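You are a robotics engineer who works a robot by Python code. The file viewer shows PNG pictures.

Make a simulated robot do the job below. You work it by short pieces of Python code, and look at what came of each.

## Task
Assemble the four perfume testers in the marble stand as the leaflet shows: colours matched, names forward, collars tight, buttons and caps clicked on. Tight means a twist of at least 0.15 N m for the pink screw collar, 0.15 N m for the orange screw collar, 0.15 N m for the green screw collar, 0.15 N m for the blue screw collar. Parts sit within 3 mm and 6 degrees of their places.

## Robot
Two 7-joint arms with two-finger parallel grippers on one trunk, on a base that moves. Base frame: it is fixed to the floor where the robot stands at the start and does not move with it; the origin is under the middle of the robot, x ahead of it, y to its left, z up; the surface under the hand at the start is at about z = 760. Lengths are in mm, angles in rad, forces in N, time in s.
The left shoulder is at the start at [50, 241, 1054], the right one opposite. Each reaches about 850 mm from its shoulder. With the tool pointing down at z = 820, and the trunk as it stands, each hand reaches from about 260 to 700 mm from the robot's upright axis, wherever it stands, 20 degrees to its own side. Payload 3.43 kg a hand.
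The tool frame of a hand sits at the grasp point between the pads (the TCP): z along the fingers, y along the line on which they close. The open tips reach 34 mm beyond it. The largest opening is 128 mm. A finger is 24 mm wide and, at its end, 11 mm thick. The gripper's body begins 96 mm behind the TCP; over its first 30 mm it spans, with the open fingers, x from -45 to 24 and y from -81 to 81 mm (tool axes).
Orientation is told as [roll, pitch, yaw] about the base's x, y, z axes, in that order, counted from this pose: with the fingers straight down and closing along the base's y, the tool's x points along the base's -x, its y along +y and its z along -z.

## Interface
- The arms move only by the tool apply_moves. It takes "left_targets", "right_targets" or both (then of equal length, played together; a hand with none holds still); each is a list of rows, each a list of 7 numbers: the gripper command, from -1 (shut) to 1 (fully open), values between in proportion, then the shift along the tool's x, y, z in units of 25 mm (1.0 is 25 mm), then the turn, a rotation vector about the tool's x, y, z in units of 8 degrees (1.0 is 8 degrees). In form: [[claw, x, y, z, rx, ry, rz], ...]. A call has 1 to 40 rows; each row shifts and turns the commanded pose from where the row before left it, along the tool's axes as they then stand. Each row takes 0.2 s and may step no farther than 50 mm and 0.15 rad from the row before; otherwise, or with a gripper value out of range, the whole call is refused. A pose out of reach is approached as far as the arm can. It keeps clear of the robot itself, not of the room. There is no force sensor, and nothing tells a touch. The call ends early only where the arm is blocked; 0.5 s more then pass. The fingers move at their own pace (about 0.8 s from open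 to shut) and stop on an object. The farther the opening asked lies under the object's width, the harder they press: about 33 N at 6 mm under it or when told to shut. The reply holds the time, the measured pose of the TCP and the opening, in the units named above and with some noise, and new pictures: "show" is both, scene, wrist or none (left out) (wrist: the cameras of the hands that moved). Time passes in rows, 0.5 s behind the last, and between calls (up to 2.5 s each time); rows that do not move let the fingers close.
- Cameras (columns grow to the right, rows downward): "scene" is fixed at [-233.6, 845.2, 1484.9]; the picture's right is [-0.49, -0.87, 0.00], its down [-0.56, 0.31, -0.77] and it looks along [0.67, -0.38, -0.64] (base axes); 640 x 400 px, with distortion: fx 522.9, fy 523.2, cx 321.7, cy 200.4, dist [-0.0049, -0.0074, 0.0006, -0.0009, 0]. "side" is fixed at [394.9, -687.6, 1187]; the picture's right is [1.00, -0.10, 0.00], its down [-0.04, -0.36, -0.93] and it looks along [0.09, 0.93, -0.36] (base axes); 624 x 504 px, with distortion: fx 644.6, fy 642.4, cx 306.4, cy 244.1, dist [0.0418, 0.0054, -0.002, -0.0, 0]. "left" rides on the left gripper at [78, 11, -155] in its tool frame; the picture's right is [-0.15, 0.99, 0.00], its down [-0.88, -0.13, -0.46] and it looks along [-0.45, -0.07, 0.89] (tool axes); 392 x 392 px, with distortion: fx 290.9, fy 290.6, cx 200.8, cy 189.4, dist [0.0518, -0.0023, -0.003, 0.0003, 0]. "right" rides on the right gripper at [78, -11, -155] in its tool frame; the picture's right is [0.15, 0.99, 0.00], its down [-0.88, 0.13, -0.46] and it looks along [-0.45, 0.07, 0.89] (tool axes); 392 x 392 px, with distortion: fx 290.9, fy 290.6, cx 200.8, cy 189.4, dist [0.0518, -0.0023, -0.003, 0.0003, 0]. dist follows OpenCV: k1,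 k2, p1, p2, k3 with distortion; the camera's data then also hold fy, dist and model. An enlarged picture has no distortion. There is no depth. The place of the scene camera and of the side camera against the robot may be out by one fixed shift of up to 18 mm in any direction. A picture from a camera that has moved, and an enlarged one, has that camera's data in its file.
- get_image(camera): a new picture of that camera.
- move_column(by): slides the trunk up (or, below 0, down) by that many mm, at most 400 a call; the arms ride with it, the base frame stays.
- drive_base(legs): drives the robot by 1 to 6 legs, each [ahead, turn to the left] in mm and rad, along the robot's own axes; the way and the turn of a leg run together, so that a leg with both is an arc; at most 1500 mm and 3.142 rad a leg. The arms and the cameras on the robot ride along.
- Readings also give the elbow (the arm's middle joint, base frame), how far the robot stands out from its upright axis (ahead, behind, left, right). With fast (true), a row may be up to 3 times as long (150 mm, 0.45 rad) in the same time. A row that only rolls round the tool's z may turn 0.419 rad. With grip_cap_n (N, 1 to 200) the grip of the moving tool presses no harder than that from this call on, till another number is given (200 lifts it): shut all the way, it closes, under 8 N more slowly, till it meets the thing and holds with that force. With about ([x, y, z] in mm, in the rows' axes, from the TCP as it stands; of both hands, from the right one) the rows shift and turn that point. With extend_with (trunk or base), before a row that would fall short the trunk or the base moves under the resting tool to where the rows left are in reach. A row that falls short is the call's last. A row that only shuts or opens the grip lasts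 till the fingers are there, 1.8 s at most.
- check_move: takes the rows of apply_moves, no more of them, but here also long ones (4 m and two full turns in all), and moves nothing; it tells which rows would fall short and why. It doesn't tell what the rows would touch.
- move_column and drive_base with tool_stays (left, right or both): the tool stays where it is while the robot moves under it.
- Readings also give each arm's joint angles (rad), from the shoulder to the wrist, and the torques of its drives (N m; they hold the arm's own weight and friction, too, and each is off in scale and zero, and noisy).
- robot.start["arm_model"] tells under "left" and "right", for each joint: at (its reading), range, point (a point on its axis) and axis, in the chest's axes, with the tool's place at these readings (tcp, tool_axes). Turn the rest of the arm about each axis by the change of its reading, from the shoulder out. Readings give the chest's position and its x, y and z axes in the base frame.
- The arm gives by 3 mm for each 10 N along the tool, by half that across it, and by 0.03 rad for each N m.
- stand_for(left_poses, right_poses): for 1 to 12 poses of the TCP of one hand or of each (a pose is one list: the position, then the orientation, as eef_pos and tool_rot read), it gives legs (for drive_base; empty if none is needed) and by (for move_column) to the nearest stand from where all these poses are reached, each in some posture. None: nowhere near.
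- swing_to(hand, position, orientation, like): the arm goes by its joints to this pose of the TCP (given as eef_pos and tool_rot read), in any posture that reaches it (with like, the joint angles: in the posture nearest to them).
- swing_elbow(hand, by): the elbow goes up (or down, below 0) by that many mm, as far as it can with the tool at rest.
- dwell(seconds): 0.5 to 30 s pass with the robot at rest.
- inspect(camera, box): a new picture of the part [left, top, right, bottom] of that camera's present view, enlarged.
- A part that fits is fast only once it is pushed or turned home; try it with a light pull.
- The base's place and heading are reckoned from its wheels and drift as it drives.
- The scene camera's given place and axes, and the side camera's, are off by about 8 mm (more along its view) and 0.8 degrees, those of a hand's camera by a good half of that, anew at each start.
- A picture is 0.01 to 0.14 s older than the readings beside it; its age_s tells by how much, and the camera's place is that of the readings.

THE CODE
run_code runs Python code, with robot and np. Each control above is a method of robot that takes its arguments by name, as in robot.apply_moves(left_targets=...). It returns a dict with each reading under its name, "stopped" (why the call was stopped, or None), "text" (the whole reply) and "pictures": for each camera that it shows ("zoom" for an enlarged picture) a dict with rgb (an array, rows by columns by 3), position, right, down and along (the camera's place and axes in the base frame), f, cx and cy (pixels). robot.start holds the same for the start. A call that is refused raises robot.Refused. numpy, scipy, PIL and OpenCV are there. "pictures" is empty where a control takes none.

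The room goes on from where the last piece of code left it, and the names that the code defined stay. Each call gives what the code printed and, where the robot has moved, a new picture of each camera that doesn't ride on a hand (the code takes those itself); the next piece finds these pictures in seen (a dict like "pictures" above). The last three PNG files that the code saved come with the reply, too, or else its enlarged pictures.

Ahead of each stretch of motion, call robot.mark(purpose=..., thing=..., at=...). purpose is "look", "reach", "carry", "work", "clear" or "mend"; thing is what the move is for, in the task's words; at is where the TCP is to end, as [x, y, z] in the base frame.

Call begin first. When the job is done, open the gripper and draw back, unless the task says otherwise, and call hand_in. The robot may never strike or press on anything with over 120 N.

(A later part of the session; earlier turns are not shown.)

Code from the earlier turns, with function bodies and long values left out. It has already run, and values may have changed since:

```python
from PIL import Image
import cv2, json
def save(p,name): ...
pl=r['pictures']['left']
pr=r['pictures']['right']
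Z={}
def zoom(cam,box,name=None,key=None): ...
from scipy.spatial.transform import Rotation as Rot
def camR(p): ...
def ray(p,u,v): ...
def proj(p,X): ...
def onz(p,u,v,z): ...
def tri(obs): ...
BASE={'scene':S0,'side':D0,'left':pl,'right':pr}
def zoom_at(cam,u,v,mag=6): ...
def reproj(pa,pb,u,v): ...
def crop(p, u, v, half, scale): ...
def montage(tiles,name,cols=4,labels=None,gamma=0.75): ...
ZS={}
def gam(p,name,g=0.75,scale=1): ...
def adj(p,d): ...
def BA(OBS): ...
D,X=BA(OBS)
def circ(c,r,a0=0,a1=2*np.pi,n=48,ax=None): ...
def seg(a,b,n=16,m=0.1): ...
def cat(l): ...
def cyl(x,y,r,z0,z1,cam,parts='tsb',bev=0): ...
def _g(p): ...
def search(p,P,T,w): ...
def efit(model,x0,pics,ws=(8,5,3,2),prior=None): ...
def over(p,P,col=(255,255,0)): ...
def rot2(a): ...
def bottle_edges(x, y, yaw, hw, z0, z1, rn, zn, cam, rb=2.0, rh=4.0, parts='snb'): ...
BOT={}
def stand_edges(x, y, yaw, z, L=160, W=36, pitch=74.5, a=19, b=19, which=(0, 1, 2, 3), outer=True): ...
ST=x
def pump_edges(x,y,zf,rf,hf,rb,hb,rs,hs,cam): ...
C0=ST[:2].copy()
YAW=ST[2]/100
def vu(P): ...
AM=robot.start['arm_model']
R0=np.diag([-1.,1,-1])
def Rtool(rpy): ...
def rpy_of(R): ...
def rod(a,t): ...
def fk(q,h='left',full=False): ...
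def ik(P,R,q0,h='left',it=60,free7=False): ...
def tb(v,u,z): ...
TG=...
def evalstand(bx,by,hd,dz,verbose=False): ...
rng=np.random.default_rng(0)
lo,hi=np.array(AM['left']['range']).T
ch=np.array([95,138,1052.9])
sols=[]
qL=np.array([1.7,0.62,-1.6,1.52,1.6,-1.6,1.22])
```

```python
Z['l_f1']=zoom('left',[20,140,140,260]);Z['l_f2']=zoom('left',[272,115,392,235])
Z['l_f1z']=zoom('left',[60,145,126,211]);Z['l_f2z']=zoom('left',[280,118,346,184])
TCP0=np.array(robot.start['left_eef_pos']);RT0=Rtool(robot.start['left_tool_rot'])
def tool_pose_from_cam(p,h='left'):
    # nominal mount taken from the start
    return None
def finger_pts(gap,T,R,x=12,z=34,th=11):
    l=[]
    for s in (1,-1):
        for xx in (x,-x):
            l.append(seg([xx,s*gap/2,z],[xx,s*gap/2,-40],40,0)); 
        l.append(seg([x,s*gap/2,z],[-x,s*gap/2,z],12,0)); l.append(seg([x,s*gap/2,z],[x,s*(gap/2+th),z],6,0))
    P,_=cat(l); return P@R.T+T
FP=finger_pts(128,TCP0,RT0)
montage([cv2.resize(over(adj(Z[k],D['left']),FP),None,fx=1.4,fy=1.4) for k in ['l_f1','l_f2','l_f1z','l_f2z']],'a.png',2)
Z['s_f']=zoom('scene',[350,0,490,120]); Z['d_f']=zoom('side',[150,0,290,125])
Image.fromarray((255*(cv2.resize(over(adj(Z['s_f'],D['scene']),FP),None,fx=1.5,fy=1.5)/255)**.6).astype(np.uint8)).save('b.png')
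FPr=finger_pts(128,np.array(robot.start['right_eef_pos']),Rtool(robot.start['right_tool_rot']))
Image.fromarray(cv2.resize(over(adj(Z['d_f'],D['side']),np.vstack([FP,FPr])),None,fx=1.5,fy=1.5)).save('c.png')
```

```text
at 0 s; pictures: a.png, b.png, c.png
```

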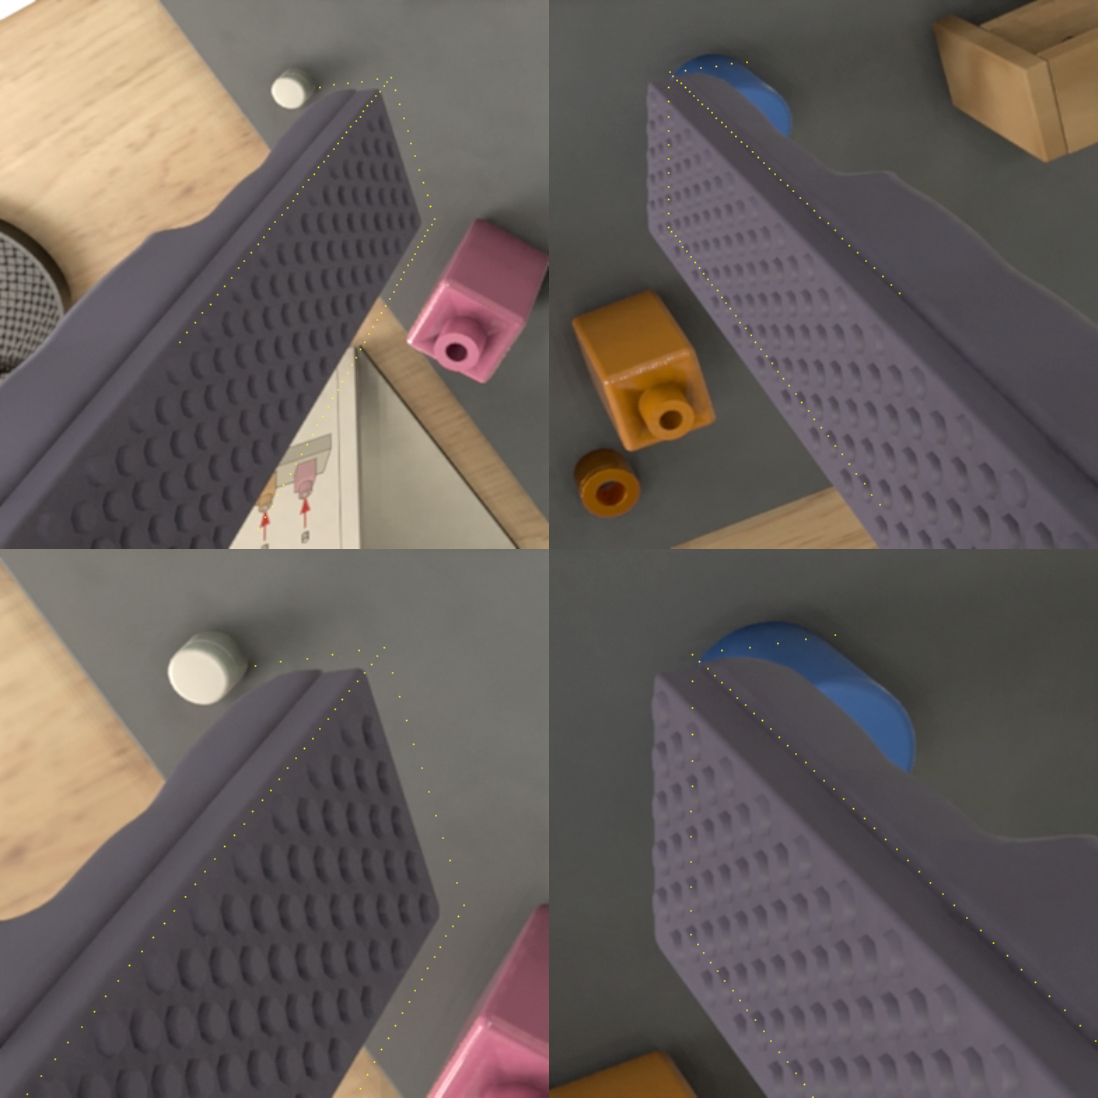

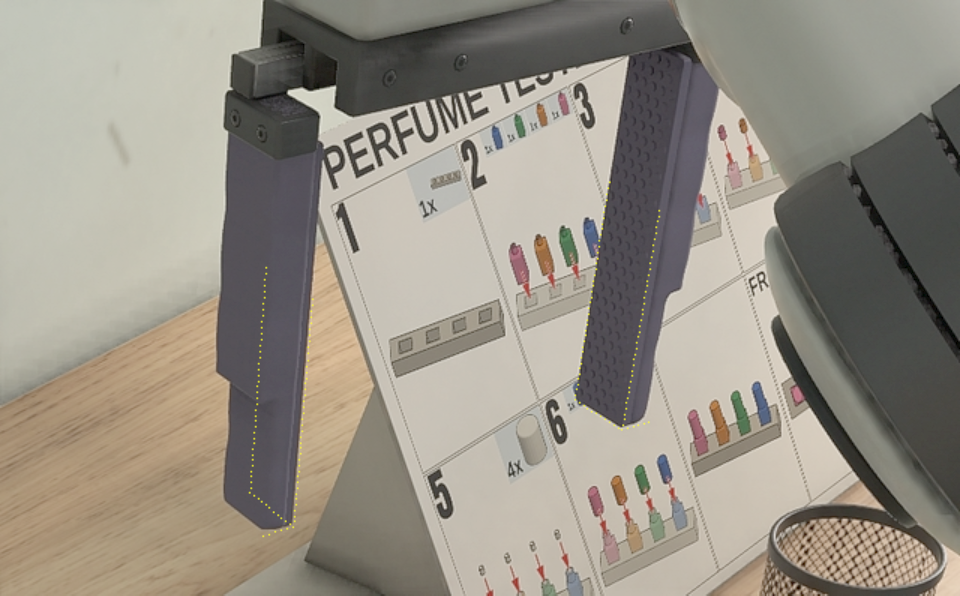

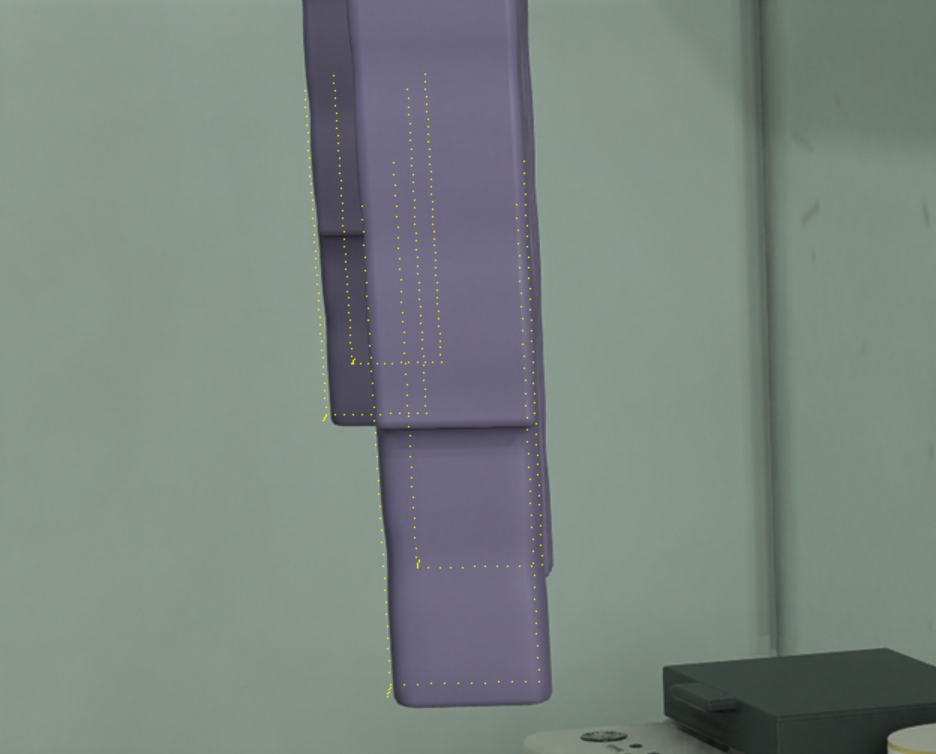

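```python
def margins(bx,by,hd,dz):
    sh=np.array([*(np.array([bx,by])+rot2(hd)@[50,241.2]),1052.9+dz])
    d={n:np.linalg.norm(P+[0,0,236]-sh) for n,P in TG.items()}
    s=sorted(d,key=d.get); return vu(sh).round(),[(n,round(d[n])) for n in s[:4]+s[-4:]]
for sv,su in [(-255,20),(-262,20),(-268,20),(-262,0)]:
  for dz in (90,120,150):
    hd=np.radians(5); b=tb(sv,su,0)[:2]-rot2(hd)@[50,241.2]
    print(b.round(),dz,margins(*b,hd,dz))
hd=np.radians(5); b=tb(-260,15,0)[:2]-rot2(hd)@[50,241.2]; print(b,vu(b))
o=evalstand(b[0]+4.5,b[1],hd,130,True)
```

```text
[ 60. 164.] 90 (array([-255.,   20.]), [('but2', 221), ('pkH1', 261), ('pk1', 262), ('pkH2', 267), ('col_o', 541), ('but4', 572), ('cap_p', 577), ('col_p', 587)])
[ 60. 164.] 120 (array([-255.,   20.]), [('but2', 236), ('pkH1', 257), ('pkH2', 263), ('pk1', 270), ('col_o', 548), ('but4', 578), ('cap_p', 582), ('col_p', 593)])
[ 60. 164.] 150 (array([-255.,   20.]), [('but2', 254), ('pkH1', 256), ('pkH2', 262), ('pkH0', 273), ('col_o', 555), ('but4', 585), ('cap_p', 588), ('col_p', 600)])
[ 53. 162.] 90 (array([-262.,   20.]), [('but2', 227), ('pkH1', 268), ('pk1', 269), ('pkH2', 274), ('col_o', 548), ('but4', 579), ('cap_p', 583), ('col_p', 593)])
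[ 53. 162.] 120 (array([-262.,   20.]), [('but2', 242), ('pkH1', 264), ('pkH2', 270), ('pk1', 277), ('col_o', 554), ('but4', 585), ('cap_p', 588), ('col_p', 599)])
[ 53. 162.] 150 (array([-262.,   20.]), [('but2', 260), ('pkH1', 263), ('pkH2', 269), ('pkH0', 279), ('col_o', 562), ('but4', 592), ('cap_p', 594), ('col_p', 607)])
[ 47. 160.] 90 (array([-268.,   20.]), [('but2', 232), ('pkH1', 274), ('pk1', 275), ('pkH2', 280), ('col_o', 554), ('but4', 585), ('cap_p', 588), ('col_p', 599)])
[ 47. 160.] 120 (array([-268.,   20.]), [('but2', 247), ('pkH1', 270), ('pkH2', 275), ('pk1', 282), ('col_o', 560), ('but4', 591), ('cap_p', 593), ('col_p', 605)])
[ 47. 160.] 150 (array([-268.,   20.]), [('but2', 264), ('pkH1', 269), ('pkH2', 275), ('pkH0', 285), ('col_o', 568), ('but4', 598), ('cap_p', 600), ('col_p', 612)])
[ 59. 143.] 90 (array([-262.,   -0.]), [('but2', 230), ('pkH1', 270), ('pkH2', 270), ('pk1', 271), ('col_o', 546), ('but4', 581), ('col_p', 588), ('cap_p', 592)])
[ 59. 143.] 120 (array([-262.,   -0.]), [('but2', 244), ('pkH2', 266), ('pkH1', 266), ('pk2', 279), ('col_o', 552), ('but4', 587), ('col_p', 594), ('cap_p', 597)])
[ 59. 143.] 150 (array([-262.,   -0.]), [('but2', 262), ('pkH1', 265), ('pkH2', 265), ('pkH0', 287), ('col_o', 560), ('but4', 594), ('col_p', 601), ('cap_p', 603)])
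[ 56.53 157.56] [-364.38 -208.12]
bot_b 0.0 [ 1.43  0.3  -1.69  1.1   1.52 -1.37  1.04] [349. 314. -45.]
bot_g 0.0 [ 1.42  0.37 -1.8   2.07  1.31 -1.39  1.97] [342. 335. -49.]
bot_o 0.0 [ 1.43  0.85 -1.7   1.44  1.51 -1.33  0.84] [267. 461. -34.]
bot_p 0.0 [ 1.43  0.2  -1.72  1.42  1.46 -1.37  1.47] [354. 284. -46.]
but1 0.1 [ 1.36  0.11 -1.8   1.63  1.34 -1.34  1.81] [353. 255. -68.]
but2 0.0 [ 1.28  1.46 -1.94  2.44  1.02 -1.19  1.33] [ 98. 547. -22.]
but3 0.0 [ 1.4   1.67 -1.87  1.62  1.57 -1.09  0.18] [ 38. 551.  -4.]
but4 0.0 [ 1.34  0.66 -1.66  0.71  1.62 -1.29  0.29] [300. 416. -59.]
cap_b 0.0 [ 1.4   1.16 -1.76  1.82  1.42 -1.26  0.92] [189. 518. -27.]
cap_g 0.0 [ 1.41  0.7  -1.73  1.65  1.42 -1.32  1.21] [296. 426. -43.]
cap_o 0.0 [ 1.42  1.96 -1.9   2.07  1.39 -1.13  0.37] [-51. 535.   9.]
cap_p 0.0 [ 1.35  1.   -1.68  0.66  1.74 -1.29 -0.12] [230. 491. -43.]
col_b 0.0 [ 1.37  0.98 -1.73  1.44  1.5  -1.24  0.71] [234. 488. -41.]
col_g 0.0 [ 1.39  1.58 -1.87  1.38  1.67 -1.11  0.01] [ 66. 551.  -9.]
col_o 0.0 [ 1.37  0.59 -1.68  1.    1.55 -1.29  0.66] [313. 397. -57.]
col_p 0.0 [ 1.35  0.2  -1.65  0.55  1.57 -1.32  0.59] [350. 284. -68.]
pum1 0.0 [ 1.5   1.46 -1.74  1.27  1.63 -1.34  0.04] [103. 547.  -7.]
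pum2 0.0 [ 1.5   1.45 -1.73  1.43  1.59 -1.34  0.21] [106. 547.  -7.]
pum3 0.1 [ 1.5   1.41 -1.72  1.56  1.56 -1.35  0.38] [117. 544.  -8.]
pum4 0.0 [ 1.49  1.35 -1.71  1.65  1.54 -1.35  0.53] [136. 540. -10.]
pk0 0.0 [ 1.43  1.67 -1.82  2.26  1.33 -1.27  0.86] [ 37. 551.  -3.]
pkH0 0.0 [ 1.68  1.74 -1.62  2.32  1.6  -1.63  0.82] [ 19. 550.  -5.]
pk1 0.0 [ 1.42  1.43 -1.81  2.33  1.29 -1.31  1.17] [111. 545. -14.]
pkH1 0.0 [ 1.67  1.48 -1.62  2.39  1.61 -1.6   1.14] [ 97. 548.   4.]
pk2 0.0 [ 1.43  1.14 -1.8   2.31  1.28 -1.35  1.44] [195. 515. -26.]
pkH2 0.0 [ 1.66  1.18 -1.62  2.37  1.62 -1.57  1.43] [186. 520.  11.]
pk3 0.0 [ 1.44  0.84 -1.79  2.22  1.3  -1.38  1.65] [268. 459. -34.]
pkH3 0.0 [ 1.65  0.87 -1.61  2.28  1.63 -1.55  1.64] [264. 465.  17.]
pumH 0.1 [ 1.64  1.49 -1.65  1.3   1.58 -1.57  0.05] [ 95. 549.   2.]
at 0 s; pictures: none, as the robot has not moved
```

```python
robot.mark(purpose='reach',thing='perfume tester parts and marble stand',at=[370,565,1229])
r=robot.move_column(by=115); print(r['text'])
r=robot.drive_base(legs=[[0,1.204],[170,0],[0,-1.117]]); print(r['text']); last=r
r2=robot.get_image(camera='left'); pl1=r2['pictures']['left']; save(pl1,'a.png')
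r2=robot.get_image(camera='right'); pr1=r2['pictures']['right']; save(pr1,'b.png')
```

```text
time: 2.0
left_eef_pos: [343.1, 375.1, 1229.8]
left_tool_rot: [0.0, 0.0, -0.001]
left_finger_gap: 128.0
left_joint angles: [-0.002, 2.307, 0.417, 1.672, 2.372, -1.803, 0.363]
left_joint torques: [5.79, 7.77, 4.11, -3.97, 0.09, -0.14, -0.05]
left_elbow: [68.5, 462.4, 1386.2]
right_eef_pos: [371.0, 34.1, 1222.4]
right_tool_rot: [0.003, 0.002, -0.001]
right_finger_gap: 128.2
right_joint angles: [2.194, 0.054, -1.412, 1.283, -0.998, 1.894, -1.765]
right_joint torques: [11.42, 1.41, 5.24, -2.33, 0.12, 0.06, -0.12]
right_elbow: [302.6, -237.4, 1350.5]
trunk travel left (down, up): [-340.0, 61.0]
robot x, y, heading: [4.1, -0.7, 0.002]
stands out: [416.0, 280.0, 537.0, 300.0]
chest position: [-0.3, 0.3, 1168.4]
chest axes: [[1.0, 0.0, -0.0001], [0.0, 1.0, 0.0], [0.0001, 0.0, 1.0]]
time: 9.5
left_eef_pos: [372.0, 565.2, 1229.5]
left_tool_rot: [0.001, -0.001, 0.083]
left_finger_gap: 128.0
left_joint angles: [-0.002, 2.307, 0.417, 1.669, 2.372, -1.803, 0.363]
left_joint torques: [5.82, 7.14, 3.78, -3.65, 0.04, -0.05, -0.06]
left_elbow: [90.7, 630.9, 1382.6]
right_eef_pos: [427.6, 227.1, 1221.9]
right_tool_rot: [0.002, 0.001, 0.084]
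right_finger_gap: 128.2
right_joint angles: [2.194, 0.056, -1.41, 1.283, -0.998, 1.895, -1.765]
right_joint torques: [11.34, 1.39, 5.0, -2.29, 0.09, -0.04, 0.0]
right_elbow: [378.1, -50.4, 1353.8]
trunk travel left (down, up): [-340.0, 61.0]
robot x, y, heading: [60.2, 163.8, 0.08]
stands out: [416.0, 280.0, 537.0, 301.0]
chest position: [60.9, 161.4, 1168.0]
chest axes: [[0.9965, 0.0837, -0.0001], [-0.0837, 0.9965, 0.0001], [0.0001, -0.0001, 1.0]]
at 10 s; pictures: scene, side, a.png, b.png
```

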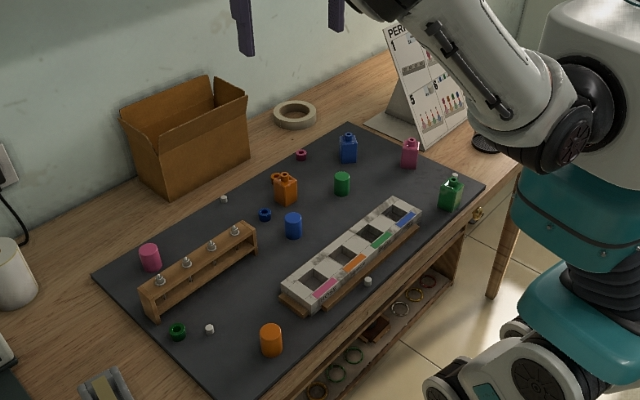

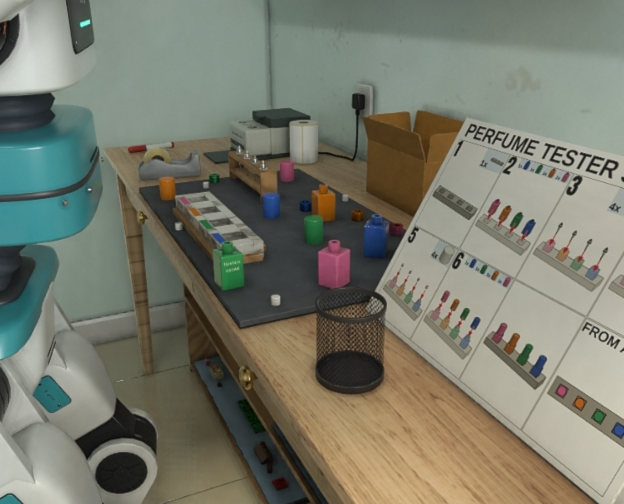

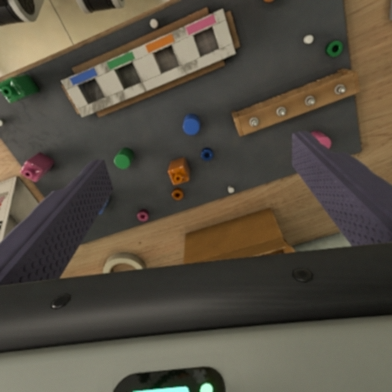

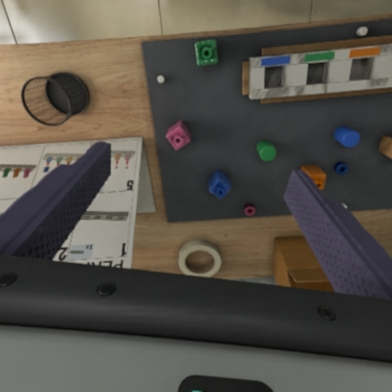

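```python
import time, itertools
# ---- nominal mounts
def mount_nom(h):
    s=1 if h=='left' else -1
    al=np.array([-0.4517,-0.0673*s,0.8896]); al/=np.linalg.norm(al); rt=np.array([-0.1473*s,0.9891,0]); rt-=al*(al@rt); rt/=np.linalg.norm(rt)
    return np.array([78.,11*s,-155]),np.array([rt,np.cross(al,rt),al]).T
MN={h:mount_nom(h) for h in ('left','right')}
def rv(v):
    t=np.linalg.norm(v); return np.eye(3) if t<1e-12 else rod(v/t,t)
def pose6(T,R,d): return T+d[:3],rv(d[3:6]*1e-3)@R
PA={};PR={};STN={};FAC=[]
def par(n,v,sig=None,mean=None):
    PA[n]=np.array(v,float); PR[n]=(np.array(v if mean is None else mean,float),np.broadcast_to(np.array(1e3 if sig is None else sig,float),PA[n].shape).copy())
for c in ('scene','side'): par(c,np.r_[D[c][:3],D[c][3:]*1e3],[10,10,10,8,8,8],np.zeros(6))
for h in ('left','right'): par('m_'+h,np.zeros(6),[2.7,2.7,2.7,4.5,4.5,4.5])
par('drift',np.zeros(6),[8,8,0.3,0.5,0.5,15])
par('zm',[769.2]);par('cap',[16.5,44.2]);par('col',[12.2,17.3,6.3]);par('but',[6.5,12.4]);par('bot',[17.8,56,8.5,69,4.25])
par('std',[30,159.5,35.9,77.8,18.85]);par('pum',[66.5,8,1.5,6,12,2,17.9]);par('fin',[12,34,0],[0.15,0.4,0.3])
par('stand',[ST[0],ST[1],YAW*100])
OBJ={}
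for n in X:
    if n[:2]=='st': continue
    par(n,[*X[n][:2],BOT[n][2]] if n[:3]=='bot' else X[n][:2]); OBJ[n]=n[:3]
OBJ['stand']='std'
def station(name,r,h,pic,pre=False):
    T1=np.array(r[h+'_eef_pos'],float);R1=Rtool(r[h+'_tool_rot'])
    if pic is not None:
        R2=camR(pic)@MN[h][1].T; T2=np.array(pic['position'])-R2@MN[h][0]
        dT=T2-T1; dr=Rot.from_matrix(R2@R1.T).as_rotvec()
    else: dT=dr=np.zeros(3)
    STN[name]=dict(h=h,T=T1+dT/2,R=rv(dr/2)@R1,pre=pre,gap=r[h+'_finger_gap'],dT=dT,dr=dr*1e3,r=r); par(name,np.zeros(6),[.6,.6,.6,1.2,1.2,1.2]); return name
def tcp(st,PA=PA):
    s=STN[st]; T,R=pose6(s['T'],s['R'],PA[st])
    if s['pre']: Rd=rv(PA['drift'][3:]*1e-3); T=Rd@T+PA['drift'][:3]; R=Rd@R
    return T,R
def campose(view,PA=PA):
    if view in ('scene','side'): return pose6(np.array(BASE[view]['position'],float),FIXR[view],PA[view])
    h=STN[view]['h']; T,R=tcp(view,PA); t,r=pose6(*MN[h],PA['m_'+h]); return T+R@t,R@r
FIXR={c:camR(BASE[c]) for c in ('scene','side')}
def viewpars(view): return [view] if view in ('scene','side') else [view,'m_'+STN[view]['h']]+(['drift'] if STN[view]['pre'] else [])
def posed(p,view):
    T,R=campose(view); q=dict(p); q['position']=T; q['right'],q['down'],q['along']=R.T; return q
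def pj(p,T,R,P):
    c=(P-T)@R; return p['f']*c[:,:2]/c[:,2:]+[p['cx'],p['cy']]
def obj_edges(n,PA,cam):
    g=OBJ[n]; d=PA[g]; x=PA[n]; zm=PA['zm'][0]
    if g in('cap','but'): return cyl(x[0],x[1],d[0],zm,zm+d[1],cam,'fsb',0.4)
    if g=='col': return cat([cyl(x[0],x[1],d[0],zm,zm+d[1],cam,'fsb'),circ([x[0],x[1],zm+d[1]],d[2],n=24)])
    if g=='bot': return bottle_edges(x[0],x[1],x[2]/20,d[0],zm+0.7,zm+d[1],d[2],zm+d[3],cam,rh=d[4])
    if g=='std': return stand_edges(x[0],x[1],x[2]/100,zm+d[0],d[1],d[2],d[3],d[4],d[4])
    if g=='pum': return pump_edges(x[0],x[1],zm+d[0],*d[1:],cam)
def obj_box(n):
    g=OBJ[n]; zm=PA['zm'][0]; x=PA[n]
    r,z0,z1={'cap':(17,0,45),'but':(7,0,13),'col':(13,0,18),'bot':(23,0,69),'pum':(8,66,85),'std':(1,29,30)}[g]
    return x[0],x[1],r,zm+z0,zm+z1
def hit_cyl(cam,P,b):
    x,y,r,z0,z1=b; d=cam-P; t0=np.clip((z0-P[:,2])/d[:,2],0.004,1);t1=np.clip((z1-P[:,2])/d[:,2],0.004,1)
    t=np.clip(((np.array([x,y])-P[:,:2])*d[:,:2]).sum(1)/(d[:,:2]**2).sum(1),t0,t1)
    return (np.linalg.norm(P[:,:2]+t[:,None]*d[:,:2]-[x,y],axis=1)<r)&(t1>t0)
def hit_box(cam,P,T,R,lo,hi):
    o=(P-T)@R; d=(cam-P)@R; d=np.where(np.abs(d)<1e-9,1e-9,d); a=(np.array(lo)-o)/d;b=(np.array(hi)-o)/d
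    return np.maximum(np.minimum(a,b).max(1),0.002)<np.minimum(np.maximum(a,b).min(1),1)
def hand_hides(cam,P,st,m=1.2):
    T,R=tcp(st); g=STN[st]['gap']/2; o=hit_box(cam,P,T,R,[-60,-150,-140],[26,150,-94])
    for s in (1,-1):
        for th,z0,z1 in ((13,-5,34+m),(20,-96,2)):
            ys=sorted([s*(g-m),s*(g+th+m)]); o|=hit_box(cam,P,T,R,[-12-m,ys[0],z0],[12+m,ys[1],z1])
    return o
EXTRA=[]
def visible(n,P,cam,st):
    ok=np.ones(len(P),bool)
    for k in OBJ:
        if k!=n and k!='stand': ok&=~hit_cyl(cam,P,obj_box(k))
    if st is not None: ok&=~hand_hides(cam,P,st)
    return ok
def edge_fac(p,view,pars,fn,w,vis=None,sig=0.8):
    q=posed(p,view); q['_g']=_g(p); cam=q['position']; P,T=fn(PA,cam); e,nn,k=search(q,P,T,w)
    if vis is not None: k=k*vis(P,cam)
    i=np.nonzero(k>0)[0]
    if len(i)<6: return None
    e,nn,k=e[i],nn[i],k[i]; intr={a:p[a] for a in ('f','cx','cy')}
    def f(PA):
        Tc,Rc=campose(view,PA); return ((pj(intr,Tc,Rc,fn(PA,cam)[0][i])-e)*nn).sum(1)
    return dict(pars=viewpars(view)+pars,f=f,w=k/sig/max(1,np.sqrt(len(i)/16)),c=max(0.7,w/4),n=len(P))
def solve(F,free=None,it=3,cov=False):
    names=[n for n in dict.fromkeys(a for f in F for a in f['pars']) if free is None or n in free]
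    off=dict(zip(names,np.cumsum([0]+[len(PA[n]) for n in names]))); N=sum(len(PA[n]) for n in names)
    for _ in range(it):
        H=np.zeros((N,N));b=np.zeros(N)
        for f in F:
            ps=[n for n in dict.fromkeys(f['pars']) if n in off]
            if not ps: continue
            r=f['f'](PA); cols=[];idx=[]
            for n in ps:
                for j in range(len(PA[n])):
                    PA[n][j]+=1e-3; cols.append((f['f'](PA)-r)/1e-3); PA[n][j]-=1e-3; idx.append(off[n]+j)
            J=np.array(cols).T; w=f['w']**2*np.ones(len(r))
            if f.get('c'): w=w/(1+(r/f['c'])**2)
            H[np.ix_(idx,idx)]+=J.T@(J*w[:,None]); b[idx]+=J.T@(w*r); f['rms']=float(np.sqrt((w*r*r).sum()/w.sum()))
        for n in names:
            m,s=PR[n]; i=np.arange(off[n],off[n]+len(m)); H[i,i]+=1/s**2; b[i]+=(PA[n]-m)/s**2
        dx=-np.linalg.solve(H,b)
        for n in names: PA[n]+=dx[off[n]:off[n]+len(PA[n])]
    if cov:
        sd=np.sqrt(np.diag(np.linalg.inv(H))); return {n:sd[off[n]:off[n]+len(PA[n])] for n in names}
def zoom_on(view,P,pad=8,maxmag=6):
    cam=view if view in('scene','side') else STN[view]['h']; B=posed(BASE[cam],view); H,W=B['rgb'].shape[:2]
    c=(np.atleast_2d(P)-B['position'])@camR(B)
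    if (c[:,2]<20).any(): return None
    uv=proj(B,P); lo=uv.min(0)-pad;hi=uv.max(0)+pad; m=(lo+hi)/2
    if not(0<m[0]<W and 0<m[1]<H): return None
    k=min(1,max((hi[0]-lo[0])/W,(hi[1]-lo[1])/H,1/maxmag)); w,h=int(np.ceil(W*k)),int(np.ceil(H*k))
    l=int(np.clip(round(m[0]-w/2),0,W-w));t=int(np.clip(round(m[1]-h/2),0,H-h))
    return zoom(cam,[l,t,l+w,t+h])
PICS=[] # (pic, view, obj, station that may hide)
def shoot(view,names,hide=None,minvis=0.45):
    out=[]; cam=campose(view)[0]; st=view if view in STN else hide
    for n in names:
        P,_=obj_edges(n,PA,cam)
        if n=='stand':
            for i in range(4):
                x=PA['stand']; c=np.r_[x[:2]+rot2(x[2]/100)@[0,(1.5-i)*78*1.03],PA['zm'][0]+30]; Q=P[np.linalg.norm(P-c,axis=1)<56]
                if visible(n,Q,cam,st).mean()>minvis:
                    p=zoom_on(view,Q,3)
                    if p is not None: out.append((p,view,n,st))
        elif visible(n,P,cam,st).mean()>minvis:
            p=zoom_on(view,P)
            if p is not None: out.append((p,view,n,st))
    return out
def facs(pics,w):
    F=[]
    for p,view,n,st in pics:
        f=edge_fac(p,view,[n,OBJ[n],'zm'],lambda PA,cam,n=n:obj_edges(n,PA,cam),w,lambda P,cam,n=n,st=st:visible(n,P,cam,st))
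        if f: f['tag']=(view,n); F.append(f)
    return F
station('L0',robot.start,'left',pl,True);station('R0',robot.start,'right',pr,True)
station('L1',last,'left',pl1);station('R1',last,'right',pr1)
for s in STN: print(s,STN[s]['dT'],STN[s]['dr'])
for h in ('left','right'):
    s=STN[h[0].upper()+'0']; PA['m_'+h][:3]=s['R'].T@D[h][:3]; PA['m_'+h][3:]=s['R'].T@D[h][3:]*1e3
t=time.time()
for (c,k),p in ZS.items():
    if c in('left','right'): PICS.append((p,c[0].upper()+'0',k,c[0].upper()+'0'))
for k,v in [('l_st1','L0'),('l_st2','L0'),('r_st','R0')]: PICS.append((Z[k],v,'stand',v))
PICS.append((Z['r_but'],'R0','but1','R0'))
for v in ('scene','side'): PICS+=shoot(v,list(OBJ))
new=shoot('L1',list(OBJ))+shoot('R1',list(OBJ))
print(len(PICS),len(new),time.time()-t)
def show(pics,name='a.png',cols=6,size=200):
    tl=[]
    for p,v,n,st in pics:
        q=posed(p,v); P=obj_edges(n,PA,q['position'])[0]; P=P[visible(n,P,q['position'],st)]; uv=proj(q,P); H,W=p['rgb'].shape[:2]
        uv=uv[(uv[:,0]>0)&(uv[:,0]<W)&(uv[:,1]>0)&(uv[:,1]<H)]
        if len(uv)==0: uv=np.array([[0,0],[W,H]])
        m=(uv.min(0)+uv.max(0))/2; hf=(uv.max(0)-uv.min(0)).max()/2+20
        c=crop(q,m[0],m[1],hf,(size+0.01)/(2*hf)); tl.append(over(c,P)[:size,:size])
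    montage(tl,name,cols,[v+' '+n for p,v,n,st in pics])
show(new)
```

```text
L0 [ 1.05 -0.77 -1.91] [ 2.99 -0.3   1.86]
R0 [-0.52 -0.77  1.4 ] [-1.68 -1.77  0.01]
L1 [-0.85  1.9  -0.41] [0.99 2.23 2.28]
R1 [ 0.4  -0.53  1.95] [-0.88 -1.52 -2.55]
62 33 68.25413250923157
at 10 s; pictures: a.png
```

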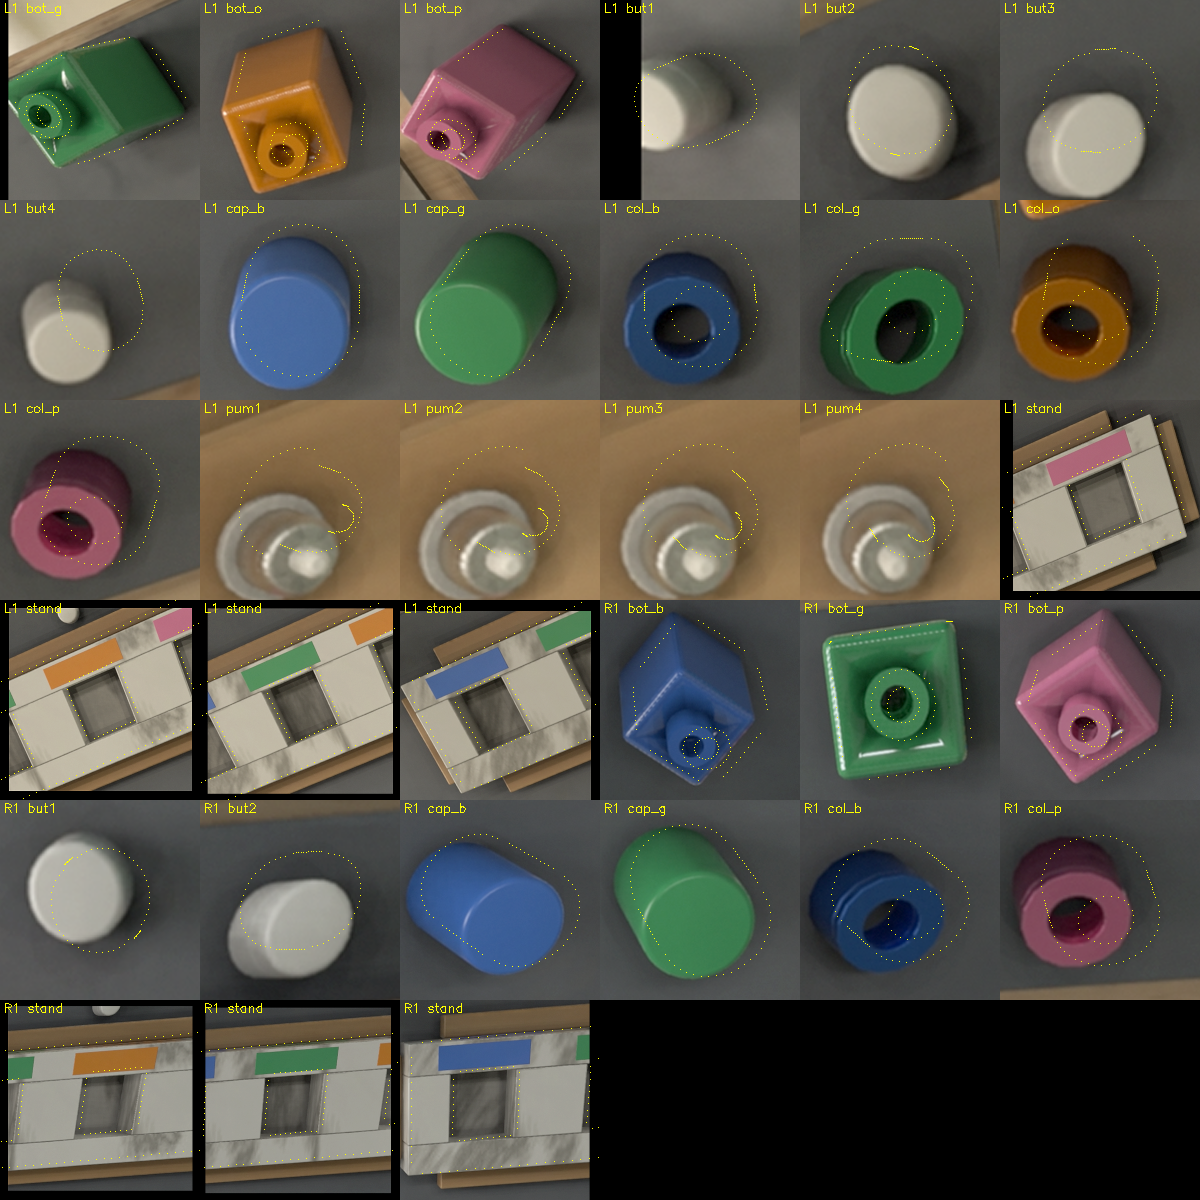

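```python
# shift to post-drive frame: first find the drift from L1/R1 with loose station priors
for s in ('L1','R1'): PR[s]=(np.zeros(6),np.array([10,10,1,2,2,20.]))
for w in (22,14,8,4): solve(facs(new,w),free=['L1','R1'])
print(PA['L1'],PA['R1'])
for s in ('L1','R1'): PR[s]=(np.zeros(6),np.array([.6,.6,.6,1.2,1.2,1.2]))
PICS+=new
def pt_fac(p,view,fn,uv,pars,sig=1.5):
    intr={a:p[a] for a in ('f','cx','cy')}
    return dict(pars=viewpars(view)+pars,f=lambda PA:(pj(intr,*campose(view,PA),np.atleast_2d(fn(PA)))-uv).ravel(),w=1/sig,tag=(view,'pt'))
def padpt(st,sx,sy):
    def fn(PA):
        T,R=tcp(st,PA); a,b,c=PA['fin']; return T+R@np.array([sx*a,sy*(STN[st]['gap']/2+c),b])
    return fn
FIX=[pt_fac(Z[k],'L0',padpt('L0',sx,sy),np.array(uv),['fin'],2) for k,sx,sy,uv in [('l_f1z',1,-1,(258.6,85.7)),('l_f1z',-1,-1,(313.6,260)),('l_f2z',1,1,(77.1,88.6)),('l_f2z',-1,1,(77.1,277.9))]]
F=facs(PICS,4)+FIX; sd=solve(F,it=5,cov=True)
for w in (3,2): F=facs(PICS,w)+FIX; sd=solve(F,cov=True)
for n in PA: print(n,PA[n],sd.get(n))
print([(f['tag'],round(f['rms'],1)) for f in F if f['rms']>0.6])
# fingers in the fixed cameras, to compare
T,R=tcp('L1'); Z['s_f1']=zoom_on('scene',finger_pts(128,T,R)[::3]); 
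a=over(posed(Z['s_f1'],'scene'),finger_pts(128,T,R))
T,R=tcp('L0');FP=finger_pts(128,T,R);T,R=tcp('R0');FPr=finger_pts(128.2,T,R)
montage([a,over(posed(Z['s_f'],'scene'),FP)],'a.png',2,gamma=.55)
Image.fromarray(cv2.resize(over(posed(Z['d_f'],'side'),np.vstack([FP,FPr])),None,fx=1.5,fy=1.5)).save('b.png')
montage([over(posed(Z[k],'L0'),FP) for k in ['l_f1z','l_f2z']],'c.png',2)
```

```text
[-2.94  2.25 -1.29  0.91  1.48 11.29] [-0.58  2.08  0.75  1.2  -1.8  14.24]
scene [  5.46  23.27 -12.33   1.6    1.14 -12.5 ] [1.99 1.66 1.12 0.34 0.39 1.72]
side [-13.85   7.81  -4.     0.53   8.48 -15.27] [2.2  4.27 1.14 0.17 0.21 1.71]
m_left [-3.68  1.94  0.17  2.69  2.5  -3.78] [0.38 0.28 0.87 0.97 1.   1.54]
m_right [ 3.55 -3.23 -1.88 -4.85  7.65 -6.  ] [0.95 1.34 1.05 1.15 1.15 1.81]
drift [ -2.78   0.51   0.06   0.08  -0.01 -11.09] [0.94 1.1  0.28 0.47 0.46 1.21]
zm [767.25] [2.22]
cap [16.64 44.21] [0.06 0.17]
col [12.18 17.51  6.3 ] [0.05 0.09 0.05]
but [ 6.62 12.55] [0.03 0.09]
bot [17.78 56.18  8.53 69.39  4.3 ] [0.06 0.22 0.04 0.25 0.04]
std [ 30.08 160.23  36.06  78.08  18.91] [0.12 0.56 0.13 0.27 0.07]
pum [ 66.65   7.84 -88.88   5.95  11.89   1.93  17.81] [  0.26   0.08 850.52   0.06   0.17   0.04   0.14]
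fin [11.68 34.01  0.2 ] [0.1  0.39 0.26]
stand [338.05 468.98  30.83] [0.69 0.61 0.17]
bot_b [610.2  316.17  23.53] [1.37 1.02 0.13]
bot_g [362.66 223.6  -23.98] [0.88 1.22 0.11]
bot_o [547.49 509.22   4.98] [1.13 0.63 0.15]
bot_p [521.24 206.31  16.44] [1.2  1.3  0.12]
but1 [428.26 150.23] [1.06 1.46]
but2 [268.69 488.95] [0.66 0.61]
but3 [311.32 767.54] [0.78 0.99]
but4 [610.54 623.34] [1.33 0.75]
cap_b [447.68 543.4 ] [0.87 0.57]
cap_g [513.23 392.85] [1.07 0.78]
cap_o [232.32 694.33] [0.73 0.82]
cap_p [501.25 806.64] [1.11 1.12]
col_b [518.95 571.73] [1.06 0.62]
col_g [329.8  814.06] [0.83 1.12]
col_o [613.69 498.33] [1.33 0.7 ]
col_p [668.12 408.13] [1.52 0.87]
pum1 [391.84 811.89] [0.89 1.11]
pum2 [407.61 762.24] [0.87 0.96]
pum3 [423.41 712.62] [0.87 0.83]
pum4 [439.2  662.92] [0.88 0.72]
L0 [0.11 0.07 0.29 0.05 0.25 0.2 ] [0.54 0.53 0.48 0.93 0.92 1.03]
R0 [-0.12 -0.07 -0.06 -0.01  0.07 -0.13] [0.54 0.53 0.49 1.01 1.03 1.03]
L1 [ 0.1   0.02 -0.32 -0.61  0.07  0.71] [0.53 0.53 0.48 0.92 0.92 1.01]
R1 [-0.05 -0.09  0.15  0.41  0.43  0.6 ] [0.53 0.53 0.49 1.   1.01 1.02]
[(('L0', 'col_o'), 0.6), (('L0', 'but2'), 0.8), (('L1', 'but1'), 0.7), (('L1', 'but3'), 0.6), (('L0', 'pt'), 1.8), (('L0', 'pt'), 0.7), (('L0', 'pt'), 2.1)]
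at 10 s; pictures: a.png, b.png, c.png
```

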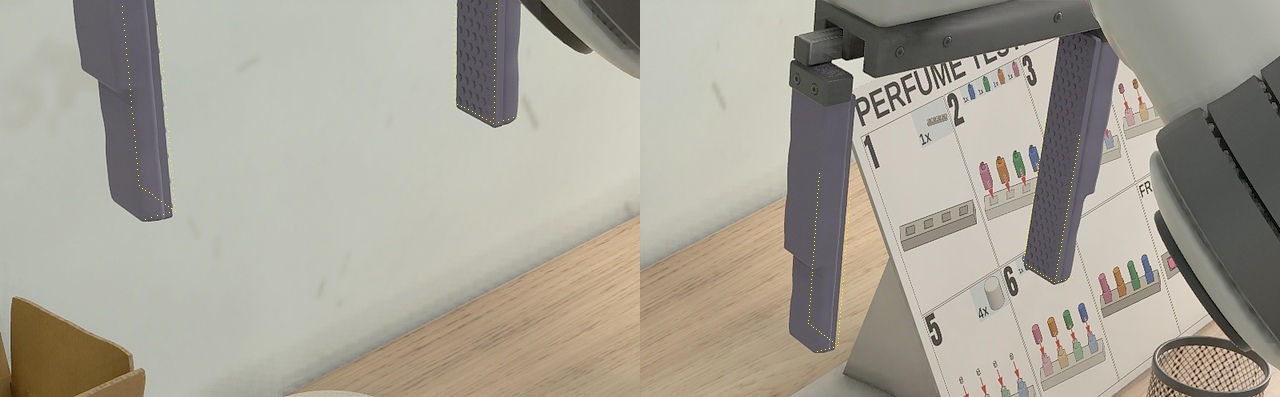

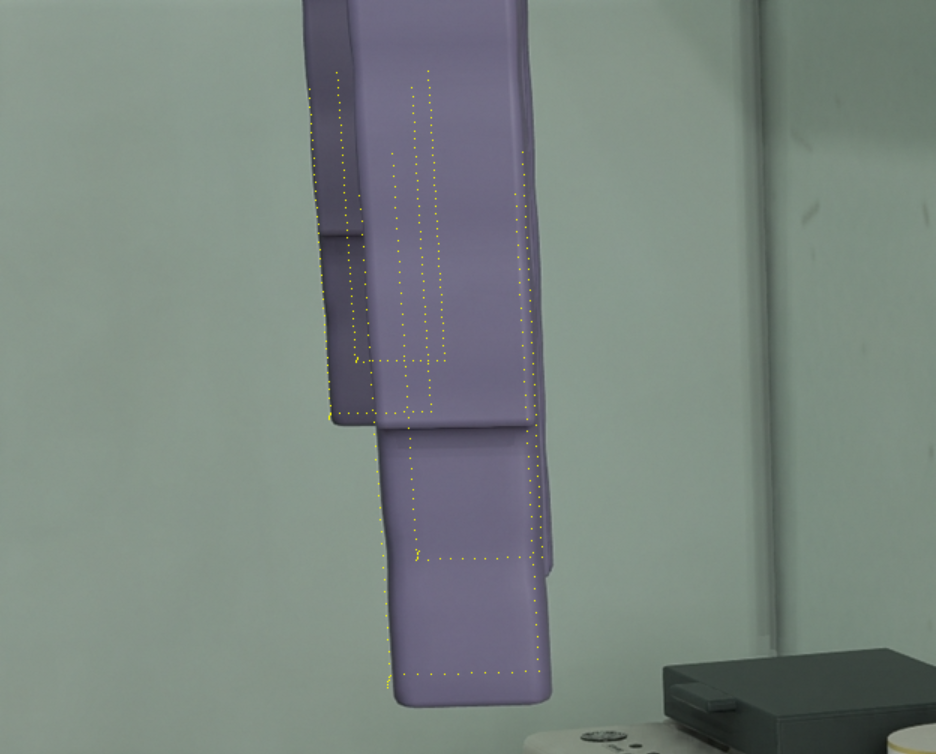

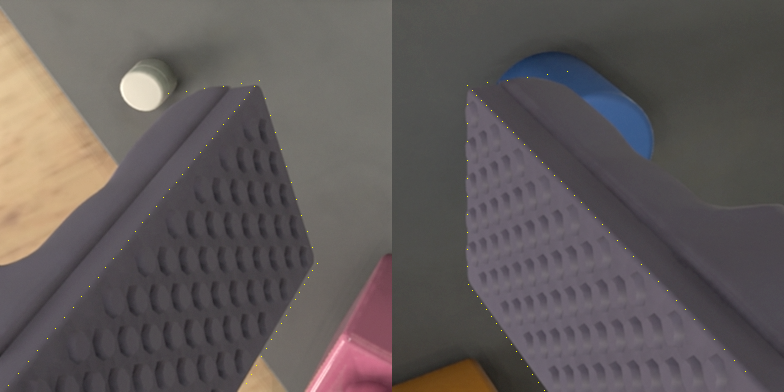

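```python
PA['pum'][2]=1.5; PR['pum'][1][2]=0.05
def fin_fn(st,segs):
    def fn(PA,cam):
        T,R=tcp(st,PA); a,b,c=PA['fin']; g=STN[st]['gap']/2+c
        P,Tn=cat([seg([p[0]*(a+.3),p[1]*(g+p[2]),b-p[3]],[q[0]*(a+.3),q[1]*(g+q[2]),b-q[3]],12,0.12) for p,q in segs]); return P@R.T+T,Tn@R.T
    return fn
sc=[((-1,-1,0,0),(-1,-1,0,30)),((-1,-1,0,0),(1,-1,0,0)),((1,1,0,0),(1,1,0,30)),((1,-1,0,0),(1,-1,5,0)),((1,1,0,0),(1,1,5,0))]
FINP=[(Z['s_f'],'scene','L0',sc),(Z['s_f1'],'scene','L1',sc),
 (Z['d_f'],'side','L0',[((1,-1,0,0),(1,-1,0,30)),((1,-1,4,0),(0.2,-1,4,0))]),
 (Z['d_f'],'side','R0',[((1,-1,4,0),(1,-1,4,30)),((1,-1,4,0),(-1,-1,4,0)),((-1,-1,4,0),(-1,-1,4,15))])]
def finfacs(w):
    F=[]
    for p,v,st,sg in FINP:
        f=edge_fac(p,v,[st,'fin']+(['drift'] if STN[st]['pre'] else []),fin_fn(st,sg),w,sig=1.5)
        if f: f['tag']=(v,st); F.append(f)
    return F
for w in (22,10,5,3):
    F=facs(PICS,3)+FIX+finfacs(w); sd=solve(F,cov=True); print(w,PA['zm'],sd['zm'])
for n in PA: print(n,PA[n],sd.get(n))
print([(f['tag'],round(f['rms'],1)) for f in F if f['rms']>0.6])
montage([cv2.resize(over(posed(p,v),fin_fn(st,sg)(PA,None)[0]),(640,420)) for p,v,st,sg in FINP],'a.png',2,gamma=.6)
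```

```text
22 [773.13] [1.01]
10 [773.61] [1.02]
5 [773.49] [1.07]
3 [773.22] [1.09]
scene [  9.51  20.76 -12.48   1.55   0.96 -12.37] [1.72 1.3  1.07 0.33 0.37 1.34]
side [-14.58  18.33  -1.34   0.41   8.58 -15.11] [1.51 3.2  0.59 0.17 0.21 1.32]
m_left [-3.41  1.96 -0.41  2.68  2.26 -4.08] [0.3  0.26 0.63 0.92 0.98 1.19]
m_right [ 4.04 -0.12 -3.34 -5.17  7.55 -6.19] [0.59 1.07 0.87 1.16 1.13 1.45]
drift [ -2.4    2.22   0.16   0.34  -0.12 -11.02] [0.92 1.03 0.28 0.45 0.46 1.2 ]
zm [773.22] [1.09]
cap [16.49 43.84] [0.05 0.14]
col [12.07 17.37  6.25] [0.04 0.08 0.05]
but [ 6.57 12.45] [0.03 0.08]
bot [17.62 55.73  8.46 68.82  4.27] [0.05 0.17 0.04 0.19 0.04]
std [ 29.82 158.84  35.76  77.43  18.73] [0.1  0.42 0.1  0.2  0.06]
pum [66.07  7.76  1.5   5.95 11.75  1.91 17.69] [0.21 0.08 0.05 0.05 0.16 0.04 0.14]
fin [11.74 34.06  0.41] [0.09 0.39 0.18]
stand [337.47 469.9   30.85] [0.52 0.57 0.13]
bot_b [607.36 318.42  23.53] [0.83 0.85 0.13]
bot_g [361.9  226.61 -23.97] [0.57 0.97 0.1 ]
bot_o [545.14 509.83   4.98] [0.72 0.59 0.15]
bot_p [519.16 209.49  16.45] [0.71 1.03 0.1 ]
but1 [426.96 153.89] [0.64 1.14]
but2 [268.69 489.72] [0.58 0.58]
but3 [310.9  765.93] [0.71 0.82]
but4 [607.65 622.99] [0.88 0.67]
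cap_b [446.17 543.7 ] [0.59 0.55]
cap_g [511.19 394.43] [0.65 0.68]
cap_o [232.58 693.34] [0.71 0.71]
cap_p [499.24 804.71] [0.82 0.9 ]
col_b [516.83 571.81] [0.69 0.59]
col_g [329.22 812.07] [0.74 0.91]
col_o [610.79 499.01] [0.85 0.64]
col_p [664.8 409.6] [0.95 0.75]
pum1 [390.72 809.9 ] [0.73 0.9 ]
pum2 [406.34 760.68] [0.69 0.8 ]
pum3 [422.05 711.48] [0.66 0.71]
pum4 [437.71 662.2 ] [0.64 0.64]
L0 [-0.01  0.18  1.11 -0.14  0.19 -0.02] [0.49 0.53 0.39 0.88 0.9  0.99]
R0 [-0.   -0.17 -0.45  0.57  0.04 -0.07] [0.49 0.53 0.41 0.99 1.02 1.03]
L1 [ 0.01 -0.07 -0.12 -0.4   0.13  0.63] [0.51 0.52 0.42 0.86 0.9  0.99]
R1 [ 0.03 -0.04 -0.48  0.04  0.4   0.56] [0.51 0.53 0.44 1.   0.99 1.02]
[(('L0', 'col_o'), 0.6), (('L0', 'but2'), 0.7), (('L1', 'but1'), 0.8), (('L1', 'but3'), 0.6), (('L1', 'pum4'), 0.6), (('L1', 'stand'), 0.7), (('L0', 'pt'), 2.2), (('L0', 'pt'), 0.9), (('L0', 'pt'), 2.2), (('side', 'R0'), 0.9)]
at 10 s; pictures: a.png
```

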